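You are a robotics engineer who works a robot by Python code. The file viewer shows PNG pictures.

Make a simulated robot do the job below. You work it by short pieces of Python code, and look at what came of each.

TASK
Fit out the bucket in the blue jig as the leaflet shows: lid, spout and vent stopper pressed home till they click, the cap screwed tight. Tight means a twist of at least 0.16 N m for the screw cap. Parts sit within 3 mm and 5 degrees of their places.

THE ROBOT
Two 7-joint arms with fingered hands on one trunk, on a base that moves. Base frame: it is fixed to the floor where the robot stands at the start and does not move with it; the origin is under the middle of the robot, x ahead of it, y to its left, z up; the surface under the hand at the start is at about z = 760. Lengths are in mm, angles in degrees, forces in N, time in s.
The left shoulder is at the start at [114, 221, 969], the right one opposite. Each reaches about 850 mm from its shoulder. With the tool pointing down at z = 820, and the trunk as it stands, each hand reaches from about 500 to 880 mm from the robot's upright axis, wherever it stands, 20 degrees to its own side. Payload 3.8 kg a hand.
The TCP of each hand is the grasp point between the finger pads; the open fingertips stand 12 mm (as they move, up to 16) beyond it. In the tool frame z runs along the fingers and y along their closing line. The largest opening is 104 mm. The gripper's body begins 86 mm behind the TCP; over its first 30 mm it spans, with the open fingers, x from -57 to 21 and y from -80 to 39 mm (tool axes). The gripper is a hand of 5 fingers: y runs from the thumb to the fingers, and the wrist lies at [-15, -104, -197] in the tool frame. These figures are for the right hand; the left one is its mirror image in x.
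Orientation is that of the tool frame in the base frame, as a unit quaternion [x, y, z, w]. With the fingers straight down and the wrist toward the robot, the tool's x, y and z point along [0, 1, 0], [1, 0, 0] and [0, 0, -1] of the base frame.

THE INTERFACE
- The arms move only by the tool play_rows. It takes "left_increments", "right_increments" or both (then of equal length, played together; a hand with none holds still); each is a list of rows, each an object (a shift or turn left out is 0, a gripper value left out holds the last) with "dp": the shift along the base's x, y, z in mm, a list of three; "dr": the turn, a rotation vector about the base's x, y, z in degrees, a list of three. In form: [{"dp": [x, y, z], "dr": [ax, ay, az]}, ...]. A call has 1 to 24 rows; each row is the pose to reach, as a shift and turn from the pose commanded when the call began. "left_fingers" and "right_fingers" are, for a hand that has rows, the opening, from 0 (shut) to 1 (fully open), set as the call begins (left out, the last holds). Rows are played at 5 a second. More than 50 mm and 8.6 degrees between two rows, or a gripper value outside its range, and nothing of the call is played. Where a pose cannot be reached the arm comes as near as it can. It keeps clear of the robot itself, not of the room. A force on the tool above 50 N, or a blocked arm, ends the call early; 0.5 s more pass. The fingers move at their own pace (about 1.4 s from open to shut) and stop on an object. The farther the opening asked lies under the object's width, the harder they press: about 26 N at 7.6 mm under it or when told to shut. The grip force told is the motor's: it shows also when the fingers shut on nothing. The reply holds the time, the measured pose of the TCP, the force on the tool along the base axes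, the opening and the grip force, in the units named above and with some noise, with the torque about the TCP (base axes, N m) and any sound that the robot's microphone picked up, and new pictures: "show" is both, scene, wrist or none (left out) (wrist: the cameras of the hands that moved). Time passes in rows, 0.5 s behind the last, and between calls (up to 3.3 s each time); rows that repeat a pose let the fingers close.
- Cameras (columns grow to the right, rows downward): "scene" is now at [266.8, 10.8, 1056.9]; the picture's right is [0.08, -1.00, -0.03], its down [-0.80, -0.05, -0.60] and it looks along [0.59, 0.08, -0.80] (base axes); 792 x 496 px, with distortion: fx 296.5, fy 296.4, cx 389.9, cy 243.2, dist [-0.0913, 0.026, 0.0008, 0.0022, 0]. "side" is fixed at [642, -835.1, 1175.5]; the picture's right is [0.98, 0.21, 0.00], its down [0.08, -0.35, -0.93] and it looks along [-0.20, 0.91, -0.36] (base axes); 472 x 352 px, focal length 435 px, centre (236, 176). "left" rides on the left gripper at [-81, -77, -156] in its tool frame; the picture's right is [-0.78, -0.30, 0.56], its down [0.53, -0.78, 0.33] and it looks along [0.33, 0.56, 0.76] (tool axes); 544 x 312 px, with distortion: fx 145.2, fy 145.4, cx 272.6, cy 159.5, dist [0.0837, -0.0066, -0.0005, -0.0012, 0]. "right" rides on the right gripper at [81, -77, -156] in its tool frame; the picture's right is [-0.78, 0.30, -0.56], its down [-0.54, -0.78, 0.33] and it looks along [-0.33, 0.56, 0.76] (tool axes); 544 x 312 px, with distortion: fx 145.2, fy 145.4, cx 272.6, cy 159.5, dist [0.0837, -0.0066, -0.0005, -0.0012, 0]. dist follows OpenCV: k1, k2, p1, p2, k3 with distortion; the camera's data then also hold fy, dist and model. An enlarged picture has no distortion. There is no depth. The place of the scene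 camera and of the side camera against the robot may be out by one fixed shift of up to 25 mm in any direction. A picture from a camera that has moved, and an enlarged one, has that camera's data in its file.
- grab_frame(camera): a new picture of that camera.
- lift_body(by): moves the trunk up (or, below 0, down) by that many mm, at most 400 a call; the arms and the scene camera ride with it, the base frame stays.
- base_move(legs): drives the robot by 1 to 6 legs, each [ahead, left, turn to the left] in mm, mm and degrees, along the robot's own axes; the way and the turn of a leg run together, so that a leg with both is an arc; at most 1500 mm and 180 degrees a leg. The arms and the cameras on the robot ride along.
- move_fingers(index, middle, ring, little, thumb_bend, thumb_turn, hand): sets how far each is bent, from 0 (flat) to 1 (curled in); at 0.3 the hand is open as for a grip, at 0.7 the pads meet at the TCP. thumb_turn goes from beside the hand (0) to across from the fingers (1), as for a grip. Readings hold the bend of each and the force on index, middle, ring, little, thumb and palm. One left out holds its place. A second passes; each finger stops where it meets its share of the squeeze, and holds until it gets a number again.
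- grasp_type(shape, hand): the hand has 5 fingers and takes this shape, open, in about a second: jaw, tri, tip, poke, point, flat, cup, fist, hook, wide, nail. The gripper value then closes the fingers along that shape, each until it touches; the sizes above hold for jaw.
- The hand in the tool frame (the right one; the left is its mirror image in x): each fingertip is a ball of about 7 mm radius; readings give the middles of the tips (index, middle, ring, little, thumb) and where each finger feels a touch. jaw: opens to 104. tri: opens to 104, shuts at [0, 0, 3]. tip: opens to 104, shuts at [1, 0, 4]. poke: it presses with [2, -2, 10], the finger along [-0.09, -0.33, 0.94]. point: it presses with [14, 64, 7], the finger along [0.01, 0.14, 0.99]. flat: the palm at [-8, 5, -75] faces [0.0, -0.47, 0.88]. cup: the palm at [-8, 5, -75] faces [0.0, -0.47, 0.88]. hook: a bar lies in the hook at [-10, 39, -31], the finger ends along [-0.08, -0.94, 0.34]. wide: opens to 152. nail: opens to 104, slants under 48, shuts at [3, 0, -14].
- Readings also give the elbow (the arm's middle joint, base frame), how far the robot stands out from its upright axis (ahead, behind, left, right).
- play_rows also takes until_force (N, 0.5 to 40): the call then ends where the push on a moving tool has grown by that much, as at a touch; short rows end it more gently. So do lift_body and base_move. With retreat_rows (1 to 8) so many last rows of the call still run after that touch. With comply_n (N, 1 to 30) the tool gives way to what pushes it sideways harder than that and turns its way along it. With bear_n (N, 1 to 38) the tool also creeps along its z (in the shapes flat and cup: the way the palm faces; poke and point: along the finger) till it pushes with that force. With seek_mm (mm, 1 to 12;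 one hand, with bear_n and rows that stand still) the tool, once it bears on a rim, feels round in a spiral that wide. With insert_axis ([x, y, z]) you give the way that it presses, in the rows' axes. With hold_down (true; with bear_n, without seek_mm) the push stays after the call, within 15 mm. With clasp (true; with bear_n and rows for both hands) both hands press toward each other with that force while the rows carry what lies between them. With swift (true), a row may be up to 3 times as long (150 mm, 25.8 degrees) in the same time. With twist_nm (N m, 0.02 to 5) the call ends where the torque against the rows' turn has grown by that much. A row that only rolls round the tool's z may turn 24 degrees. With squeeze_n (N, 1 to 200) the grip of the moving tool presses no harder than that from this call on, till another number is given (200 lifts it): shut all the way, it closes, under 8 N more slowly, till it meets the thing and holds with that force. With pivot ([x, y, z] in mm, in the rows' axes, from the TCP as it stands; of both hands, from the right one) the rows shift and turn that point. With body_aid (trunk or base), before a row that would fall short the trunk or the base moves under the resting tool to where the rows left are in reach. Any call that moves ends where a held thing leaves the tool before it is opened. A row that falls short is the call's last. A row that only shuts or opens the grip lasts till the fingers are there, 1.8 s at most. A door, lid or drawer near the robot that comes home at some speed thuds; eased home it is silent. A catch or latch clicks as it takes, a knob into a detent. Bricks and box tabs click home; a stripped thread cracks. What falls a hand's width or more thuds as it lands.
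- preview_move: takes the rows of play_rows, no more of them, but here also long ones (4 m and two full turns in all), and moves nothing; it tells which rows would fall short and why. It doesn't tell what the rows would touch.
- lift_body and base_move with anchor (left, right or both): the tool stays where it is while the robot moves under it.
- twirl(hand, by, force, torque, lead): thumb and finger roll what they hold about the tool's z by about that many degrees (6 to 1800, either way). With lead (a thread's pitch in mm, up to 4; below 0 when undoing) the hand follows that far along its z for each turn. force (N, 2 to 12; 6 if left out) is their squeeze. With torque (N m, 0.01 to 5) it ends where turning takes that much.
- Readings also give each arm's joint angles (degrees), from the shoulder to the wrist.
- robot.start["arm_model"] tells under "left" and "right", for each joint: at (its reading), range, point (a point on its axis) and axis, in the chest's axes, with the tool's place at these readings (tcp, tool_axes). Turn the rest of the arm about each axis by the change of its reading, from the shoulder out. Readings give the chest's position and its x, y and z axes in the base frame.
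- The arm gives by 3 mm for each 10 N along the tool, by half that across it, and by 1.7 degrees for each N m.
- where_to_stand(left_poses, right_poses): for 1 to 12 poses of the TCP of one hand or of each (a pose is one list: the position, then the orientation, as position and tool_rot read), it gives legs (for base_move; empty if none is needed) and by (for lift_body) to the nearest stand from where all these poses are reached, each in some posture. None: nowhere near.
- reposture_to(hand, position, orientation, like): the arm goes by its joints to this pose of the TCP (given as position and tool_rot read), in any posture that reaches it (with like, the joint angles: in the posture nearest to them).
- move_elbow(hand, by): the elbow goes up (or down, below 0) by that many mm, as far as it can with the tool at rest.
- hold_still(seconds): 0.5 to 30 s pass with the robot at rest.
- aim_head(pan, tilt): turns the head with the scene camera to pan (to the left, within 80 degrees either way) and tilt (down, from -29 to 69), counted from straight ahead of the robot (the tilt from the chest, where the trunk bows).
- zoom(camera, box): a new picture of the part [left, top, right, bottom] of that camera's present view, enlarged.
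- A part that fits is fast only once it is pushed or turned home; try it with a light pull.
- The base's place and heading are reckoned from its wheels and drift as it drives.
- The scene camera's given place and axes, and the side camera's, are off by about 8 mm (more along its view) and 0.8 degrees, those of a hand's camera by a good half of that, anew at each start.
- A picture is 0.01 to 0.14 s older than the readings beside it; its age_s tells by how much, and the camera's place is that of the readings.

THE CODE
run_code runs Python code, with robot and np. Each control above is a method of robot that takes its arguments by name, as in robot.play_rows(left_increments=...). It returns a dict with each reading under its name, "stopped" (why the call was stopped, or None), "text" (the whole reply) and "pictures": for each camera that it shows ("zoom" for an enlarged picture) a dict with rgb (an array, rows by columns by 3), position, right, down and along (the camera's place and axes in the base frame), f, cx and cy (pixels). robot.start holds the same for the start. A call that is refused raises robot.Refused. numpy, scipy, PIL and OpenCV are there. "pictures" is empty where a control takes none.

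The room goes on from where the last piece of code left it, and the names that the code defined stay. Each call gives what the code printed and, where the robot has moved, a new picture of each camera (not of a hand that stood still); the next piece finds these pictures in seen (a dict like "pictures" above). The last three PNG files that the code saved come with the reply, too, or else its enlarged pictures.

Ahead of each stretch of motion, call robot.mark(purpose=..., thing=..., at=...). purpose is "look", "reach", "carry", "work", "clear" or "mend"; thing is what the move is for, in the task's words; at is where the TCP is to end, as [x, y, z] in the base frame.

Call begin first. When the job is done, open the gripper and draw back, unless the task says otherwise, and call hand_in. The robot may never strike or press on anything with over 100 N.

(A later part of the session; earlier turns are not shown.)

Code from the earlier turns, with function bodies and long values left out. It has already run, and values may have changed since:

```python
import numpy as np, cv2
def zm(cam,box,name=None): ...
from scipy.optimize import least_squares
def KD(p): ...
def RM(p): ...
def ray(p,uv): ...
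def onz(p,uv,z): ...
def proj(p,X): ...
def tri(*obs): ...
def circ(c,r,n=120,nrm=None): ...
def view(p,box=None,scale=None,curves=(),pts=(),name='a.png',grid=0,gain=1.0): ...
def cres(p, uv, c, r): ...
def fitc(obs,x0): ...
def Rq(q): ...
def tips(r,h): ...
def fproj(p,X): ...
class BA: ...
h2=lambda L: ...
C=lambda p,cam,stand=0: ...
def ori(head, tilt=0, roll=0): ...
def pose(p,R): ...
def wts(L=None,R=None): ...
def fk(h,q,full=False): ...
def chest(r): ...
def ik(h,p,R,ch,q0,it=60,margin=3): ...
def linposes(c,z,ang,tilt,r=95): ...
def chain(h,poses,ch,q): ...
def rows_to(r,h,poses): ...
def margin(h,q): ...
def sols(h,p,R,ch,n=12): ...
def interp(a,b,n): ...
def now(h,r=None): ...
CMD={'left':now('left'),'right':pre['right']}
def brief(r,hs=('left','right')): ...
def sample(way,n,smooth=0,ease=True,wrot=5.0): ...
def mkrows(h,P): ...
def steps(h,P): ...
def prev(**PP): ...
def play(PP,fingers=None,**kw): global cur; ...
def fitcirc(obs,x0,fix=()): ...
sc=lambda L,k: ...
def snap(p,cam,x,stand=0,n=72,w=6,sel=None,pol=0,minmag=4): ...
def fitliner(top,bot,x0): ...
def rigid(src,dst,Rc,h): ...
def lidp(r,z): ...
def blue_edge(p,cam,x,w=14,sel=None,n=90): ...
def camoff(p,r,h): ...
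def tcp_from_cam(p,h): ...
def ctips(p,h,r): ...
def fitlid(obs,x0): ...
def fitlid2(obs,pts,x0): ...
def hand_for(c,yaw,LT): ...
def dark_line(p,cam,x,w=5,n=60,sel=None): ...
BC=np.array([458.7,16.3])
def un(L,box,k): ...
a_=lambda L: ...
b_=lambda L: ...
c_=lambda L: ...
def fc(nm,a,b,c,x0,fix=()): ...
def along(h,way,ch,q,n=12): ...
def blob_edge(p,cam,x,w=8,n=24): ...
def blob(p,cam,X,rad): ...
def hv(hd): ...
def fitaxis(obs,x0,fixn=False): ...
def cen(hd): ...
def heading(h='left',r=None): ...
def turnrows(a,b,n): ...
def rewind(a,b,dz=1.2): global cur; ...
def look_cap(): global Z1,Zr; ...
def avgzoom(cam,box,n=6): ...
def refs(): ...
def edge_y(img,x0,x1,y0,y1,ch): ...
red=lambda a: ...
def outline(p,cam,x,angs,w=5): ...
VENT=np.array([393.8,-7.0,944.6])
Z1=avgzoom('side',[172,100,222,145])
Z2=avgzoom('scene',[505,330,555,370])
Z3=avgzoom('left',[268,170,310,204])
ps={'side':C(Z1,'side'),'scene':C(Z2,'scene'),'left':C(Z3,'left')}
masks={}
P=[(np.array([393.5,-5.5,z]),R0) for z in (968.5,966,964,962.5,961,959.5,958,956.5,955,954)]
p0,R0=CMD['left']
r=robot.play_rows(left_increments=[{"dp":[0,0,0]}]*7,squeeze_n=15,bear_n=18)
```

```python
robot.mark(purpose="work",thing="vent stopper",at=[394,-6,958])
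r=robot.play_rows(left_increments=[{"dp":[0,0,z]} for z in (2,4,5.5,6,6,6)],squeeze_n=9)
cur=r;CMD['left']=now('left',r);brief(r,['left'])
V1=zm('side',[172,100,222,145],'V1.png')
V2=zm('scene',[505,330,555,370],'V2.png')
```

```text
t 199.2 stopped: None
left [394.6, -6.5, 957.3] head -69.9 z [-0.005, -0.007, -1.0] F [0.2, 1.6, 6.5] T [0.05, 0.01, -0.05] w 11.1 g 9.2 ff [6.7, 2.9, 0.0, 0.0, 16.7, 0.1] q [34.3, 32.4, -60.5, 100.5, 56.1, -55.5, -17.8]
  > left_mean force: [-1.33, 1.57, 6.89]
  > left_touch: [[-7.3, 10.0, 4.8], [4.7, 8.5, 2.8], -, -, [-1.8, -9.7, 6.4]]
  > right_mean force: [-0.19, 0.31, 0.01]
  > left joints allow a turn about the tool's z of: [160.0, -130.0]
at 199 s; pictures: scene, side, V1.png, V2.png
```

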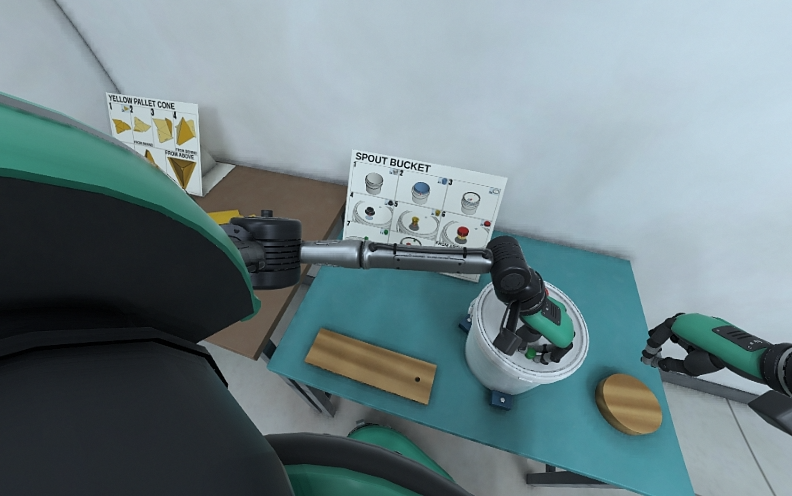

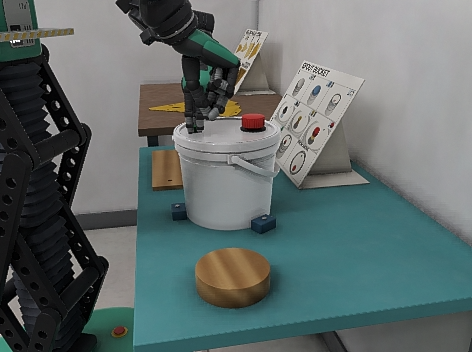

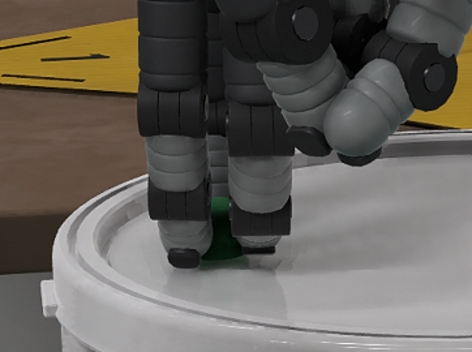

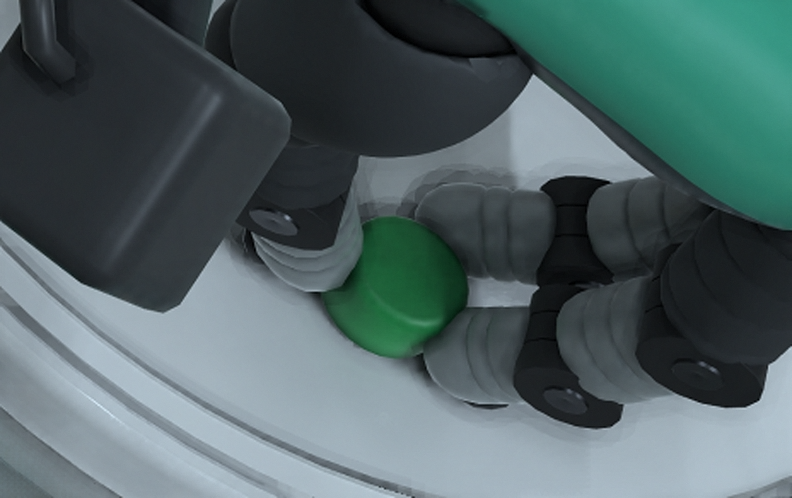

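```python
r=robot.play_rows(left_increments=[{"dp":[0,0,z]} for z in (1.8,3.4,4.5,5,5,5,5)])
cur=r;CMD['left']=now('left',r);brief(r,['left'])
V1=zm('side',[172,100,222,145],'V1.png')
V2=zm('scene',[505,330,555,370],'V2.png')
```

```text
t 200.9 stopped: None
left [392.6, -6.5, 957.9] head -69.9 z [-0.007, -0.005, -1.0] F [0.7, 0.6, -3.5] T [0.02, -0.04, 0.02] w 11.0 g 8.9 ff [4.6, 4.1, 0.0, 0.0, 7.3, 0.0] q [34.3, 32.5, -60.5, 100.9, 56.0, -55.7, -17.5]
  > left_mean force: [0.69, 0.71, -2.89]
  > left_touch: [[-6.6, 8.9, 3.8], [5.4, 8.0, 3.1], -, -, [-0.4, -6.9, 3.6]]
  > right_mean force: [-0.17, 0.23, -0.12]
  > left joints allow a turn about the tool's z of: [160.0, -130.0]
at 201 s; pictures: scene, side, V1.png, V2.png
```

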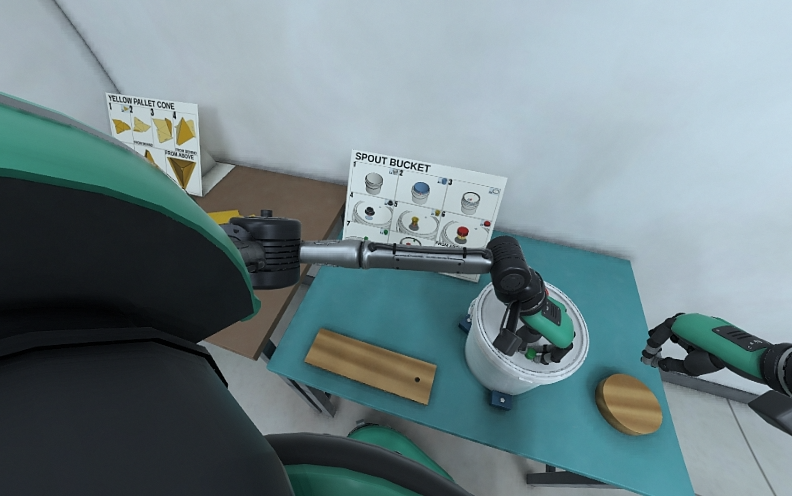

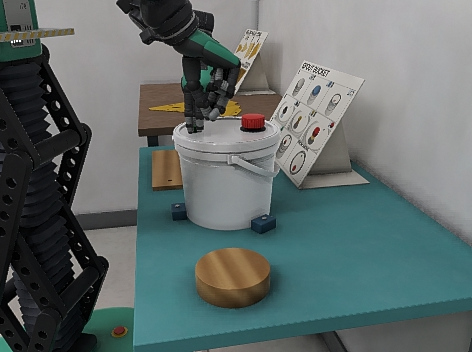

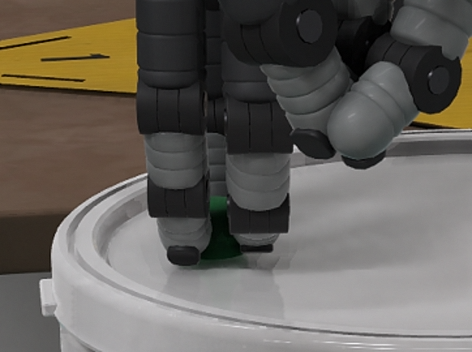

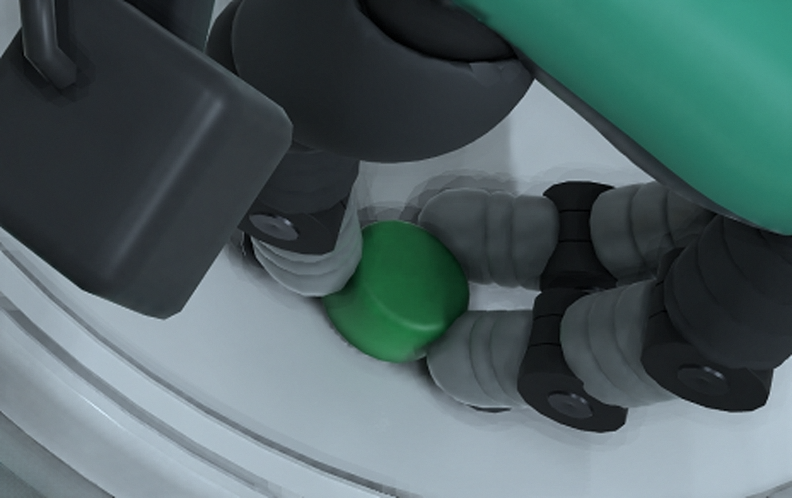

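```python
p0,R0=CMD['left']
p1=p0+[0,0,34]
pr,Rr=CMD['right']
endL=np.array([400,185,1075.]);endR=np.array([440,-225,1050.])
PL=sample([(p1,R0),(p1+[0,10,35],R0),(endL,ori(-45))],9,smooth=25)
PR=sample([(pr,Rr),(endR,ori(42))],9)
print(pr,now('right')[0])
try:
    prev(left=[(p1,R0)]+PL,right=[(pr,Rr)]+PR)
except Exception as e: print(e)
```

```text
[ 470. -160. 1020.] [ 469.  -162.2 1020.1]
{'left': (10, (np.float64(34.0), np.float64(4.2))), 'right': (10, (np.float64(11.0), np.float64(1.1)))} every row is in reach
at 201 s; pictures: scene, side
```

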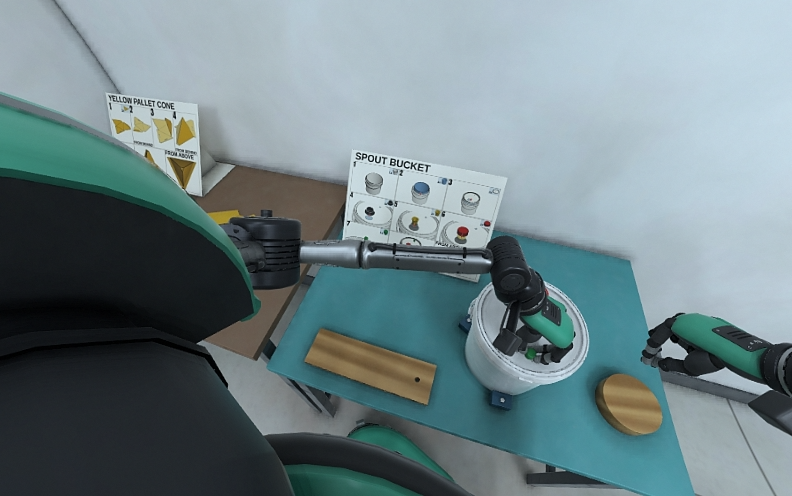

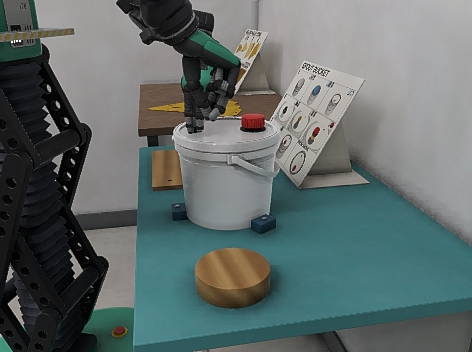

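```python
robot.mark(purpose="clear",thing="vent stopper",at=endL.tolist())
r=play({'left':[(p0+[0,0,z],R0) for z in (-0.6,-0.6,1,7,19,34)]},{'left':30/104},squeeze_n=200)
if not r['stopped'] and r['left_gripper_width']>22:
    r=play({'left':PL,'right':PR},{'left':1.0,'right':1.0})
    V1=zm('side',[160,95,295,240],'V1.png')
    V2=zm('scene',[450,265,610,415],'V2.png')
    V3=zm('side',[172,100,222,145],'V3.png')
```

```text
t 203.6 stopped: None
left [393.5, -5.8, 992.9] head -69.9 z [-0.005, -0.005, -1.0] F [-0.4, -0.3, 0.1] T [0.0, -0.01, 0.01] w 29.2 g 0.1 ff [0.1, 0.0, 0.0, 0.0, 0.0, 0.1] q [36.3, 33.5, -59.0, 105.2, 57.1, -59.8, -14.8]
  > left joints allow a turn about the tool's z of: [170.0, -120.0]
t 205.9 stopped: None
left [401.1, 186.3, 1076.3] head -45.2 z [0.005, -0.002, -1.0] F [0.1, 1.0, -0.1] T [0.02, 0.02, -0.01] w 97.2 g 0.1 ff [0.0, 0.0, 0.1, 0.1, 0.0, 0.0] q [26.7, 68.4, -39.2, 123.8, 67.9, -54.7, 0.2]
right [439.1, -227.3, 1050.2] head 41.7 z [0.004, -0.002, -1.0] F [-0.9, 1.1, -0.5] T [0.02, 0.01, -0.01] w 96.2 g 0.1 ff [0.0, 0.1, 0.0, 0.1, 0.0, 0.0] q [30.0, 67.8, -43.4, 113.4, 71.2, -50.5, -5.8]
  > left joints allow a turn about the tool's z of: [180.0, -90.0]
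  > right joints allow a turn about the tool's z of: [100.0, -170.0]
at 207 s; pictures: scene, right, left, side, V1.png, V2.png, V3.png
```

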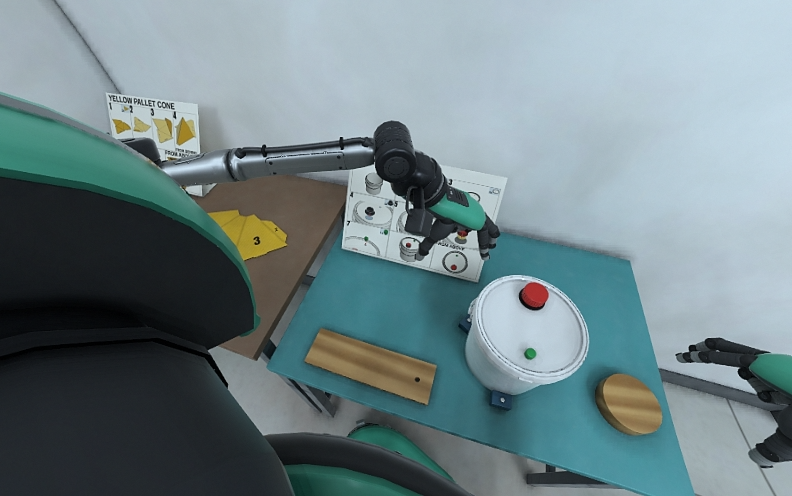

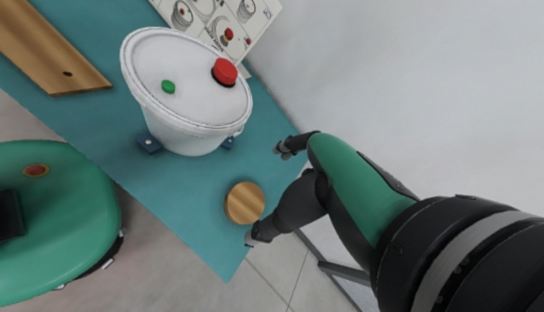

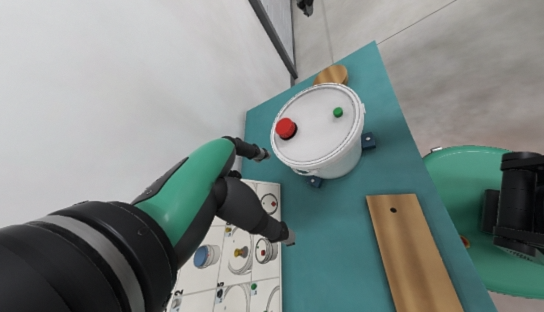

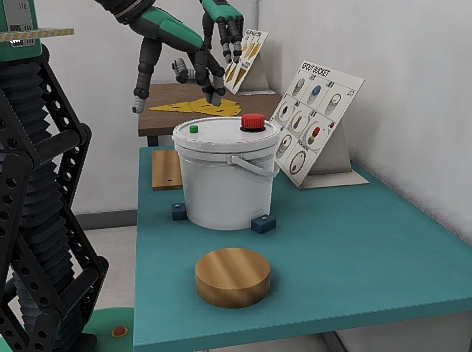

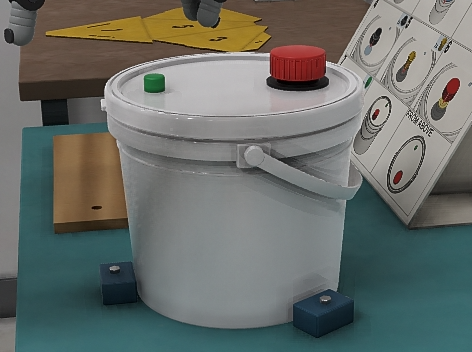

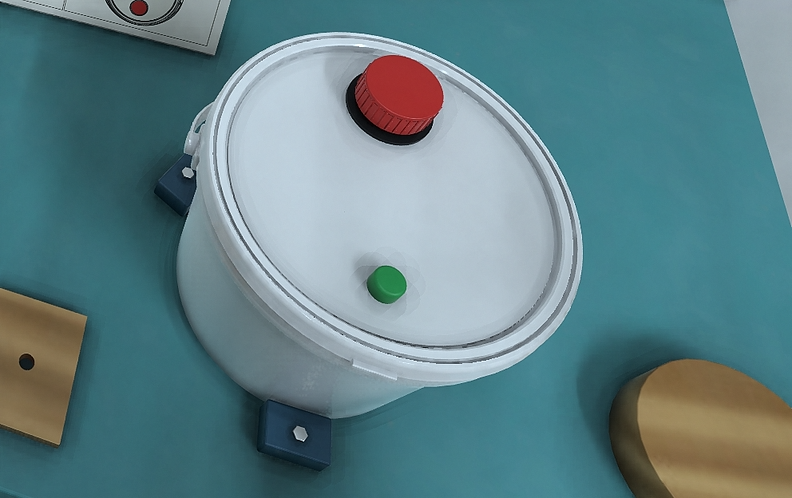

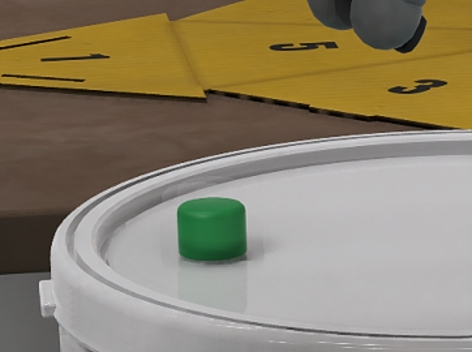

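```python
A1=avgzoom('scene',[385,228,485,286]);view(A1,name='A1.png')
A2=avgzoom('side',[218,105,290,180]);view(A2,name='A2.png')
A3=avgzoom('left',[255,75,385,190]);view(A3,name='A3.png')
```

```text
at 211 s; pictures: A1.png, A2.png, A3.png
```

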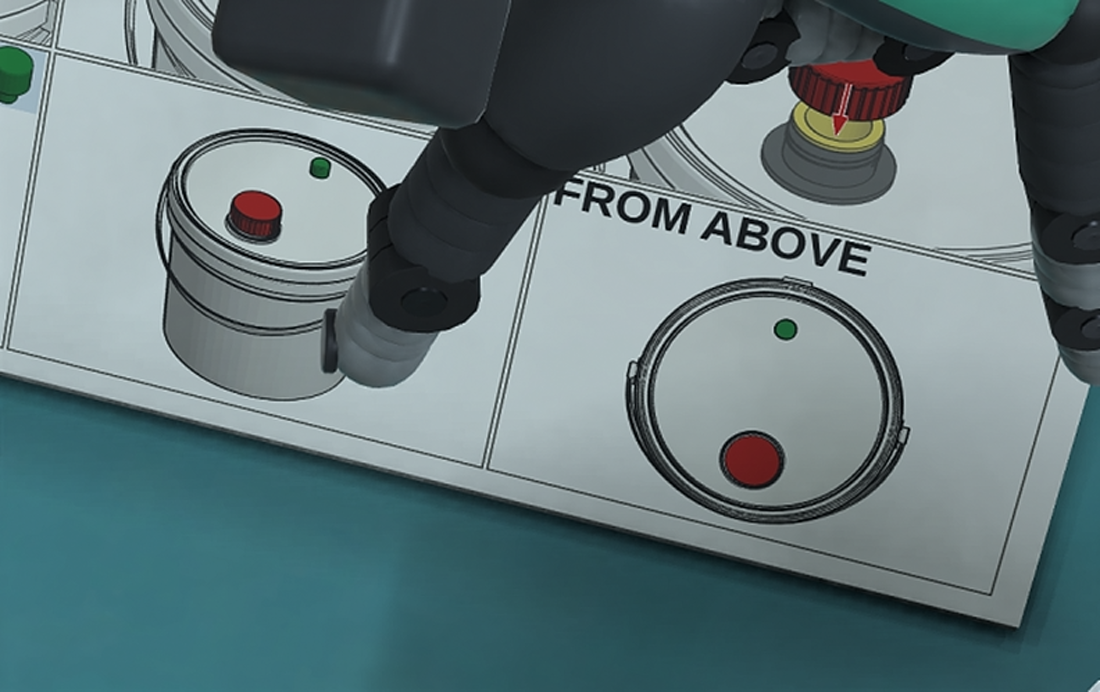

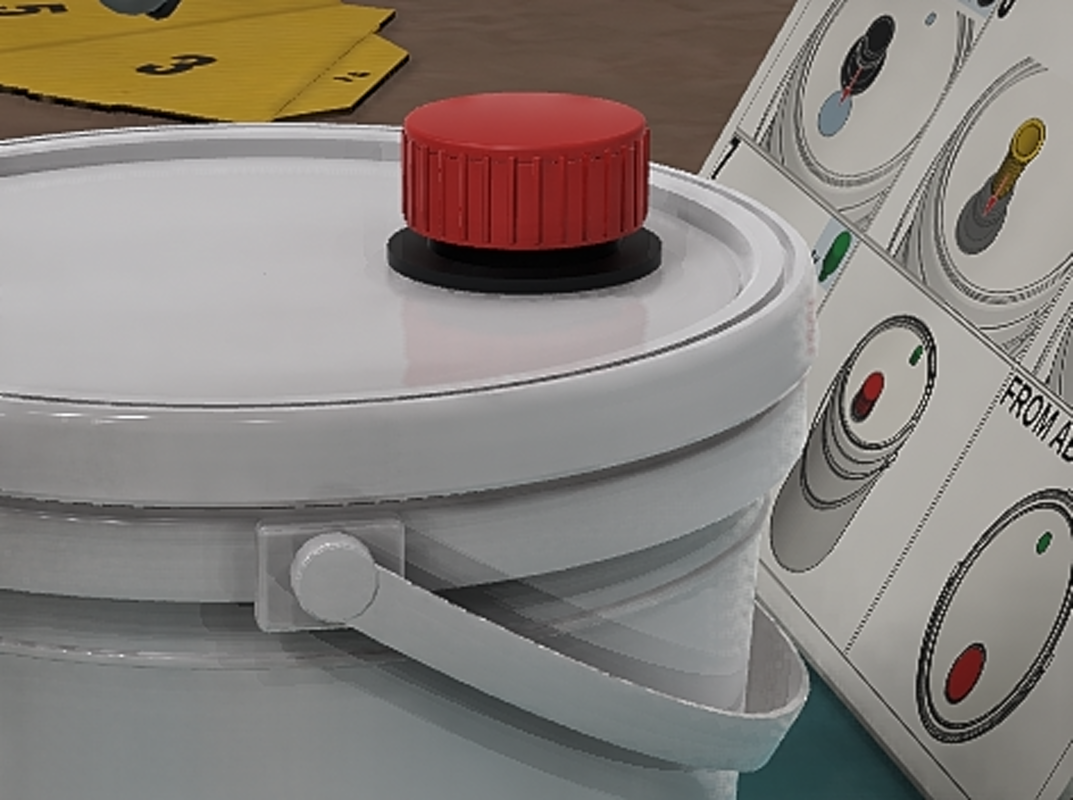

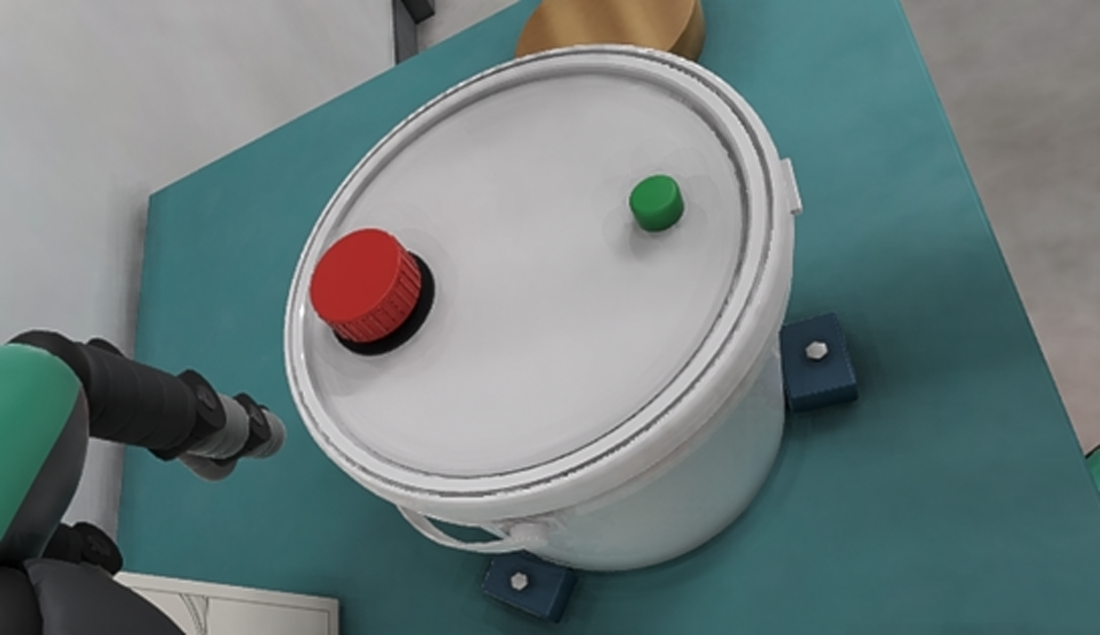

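```python
pS=C(A2,'side');s=800/352
uv=lambda x,y,s:((x+0.5)/s-0.5,(y+0.5)/s-0.5)
d=ray(pS,uv(333,578,s))[0];o=pS['position']
for R_ in (102,105,108,111):
    a=d[:2]@d[:2];b=2*d[:2]@(o[:2]-BC[:2]);c=(o[:2]-BC[:2])@(o[:2]-BC[:2])-R_**2
    t=(-b-np.sqrt(b*b-4*a*c))/(2*a);X=o+t*d
    print(R_,X.round(1),np.degrees(np.arctan2(*(X[:2]-BC[:2])[::-1])).round(1))
pc=C(V2,'scene')
cap=onz(pc,(403,88),974);st=onz(pc,(390,280),VENT[2]+12.3)
print(cap,st,np.degrees(np.arctan2(*(cap-st)[1::-1])))
E1=avgzoom('left',[295,160,335,190]);pl=C(E1,'left');view(pl,name='E1.png',grid=50)
view(pc,curves=[circ([BC[0],BC[1],949.5],95,200)],pts=[cap,st],name='E2.png')
```

```text
102 [494.5 -79.2 917.7] -69.5
105 [495.1 -82.2 918.7] -69.7
108 [495.7 -85.2 919.7] -69.9
111 [496.4 -88.1 920.8] -70.2
[505.9  36.5 974. ] [394.8  -7.9 956.9] 21.77544921217164
at 213 s; pictures: E1.png, E2.png
```

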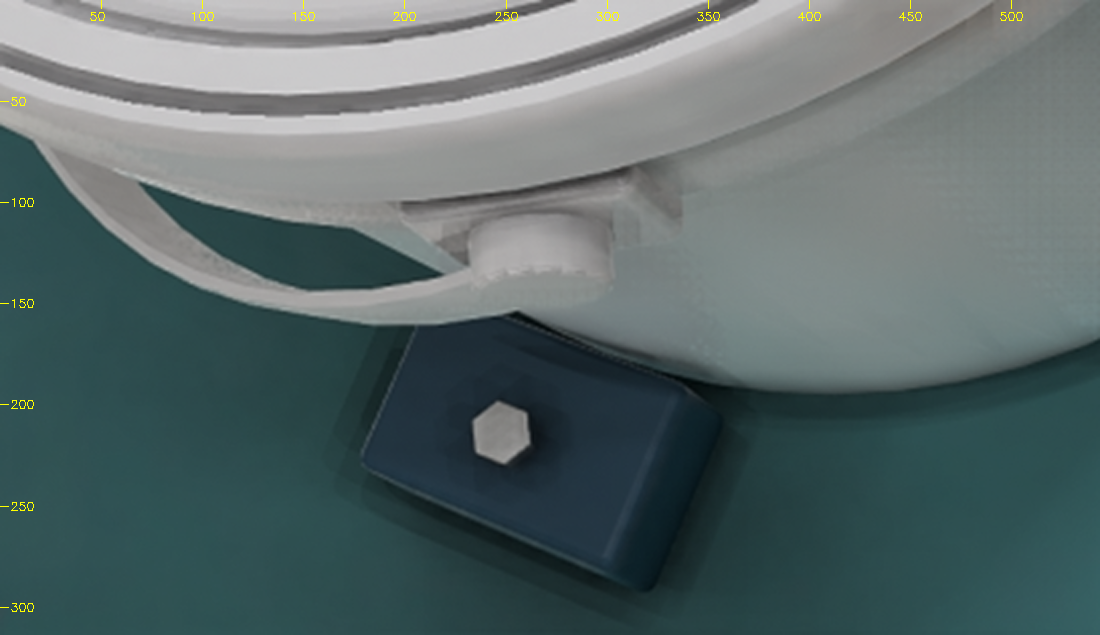

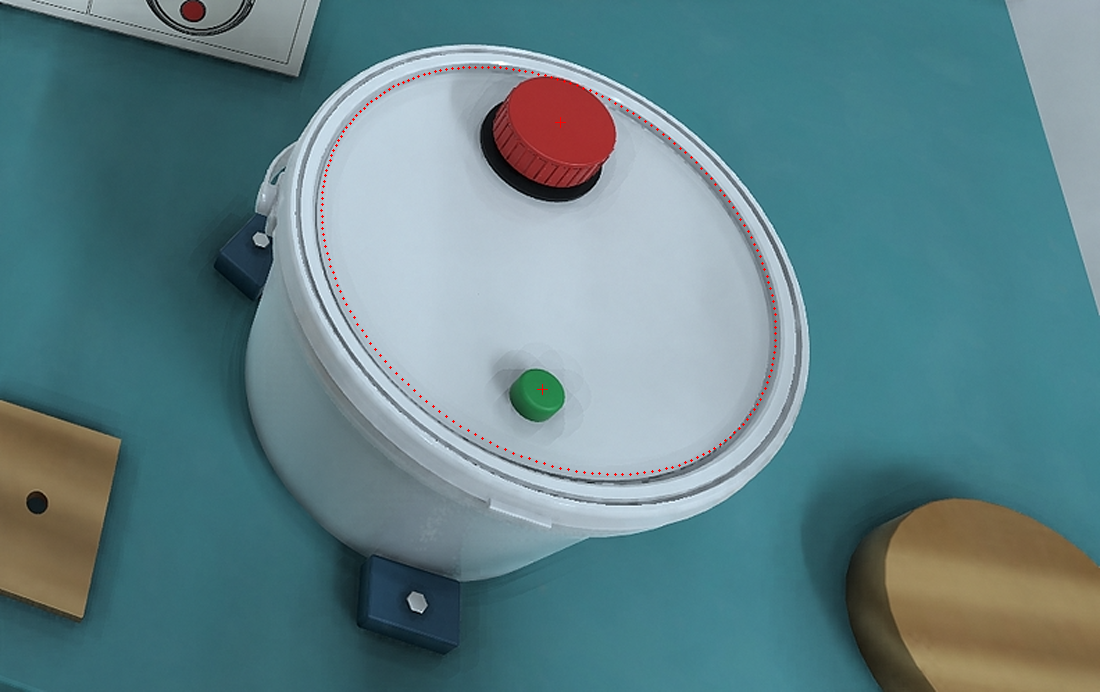

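Request:
hand_in()

```text
Handed in.
```

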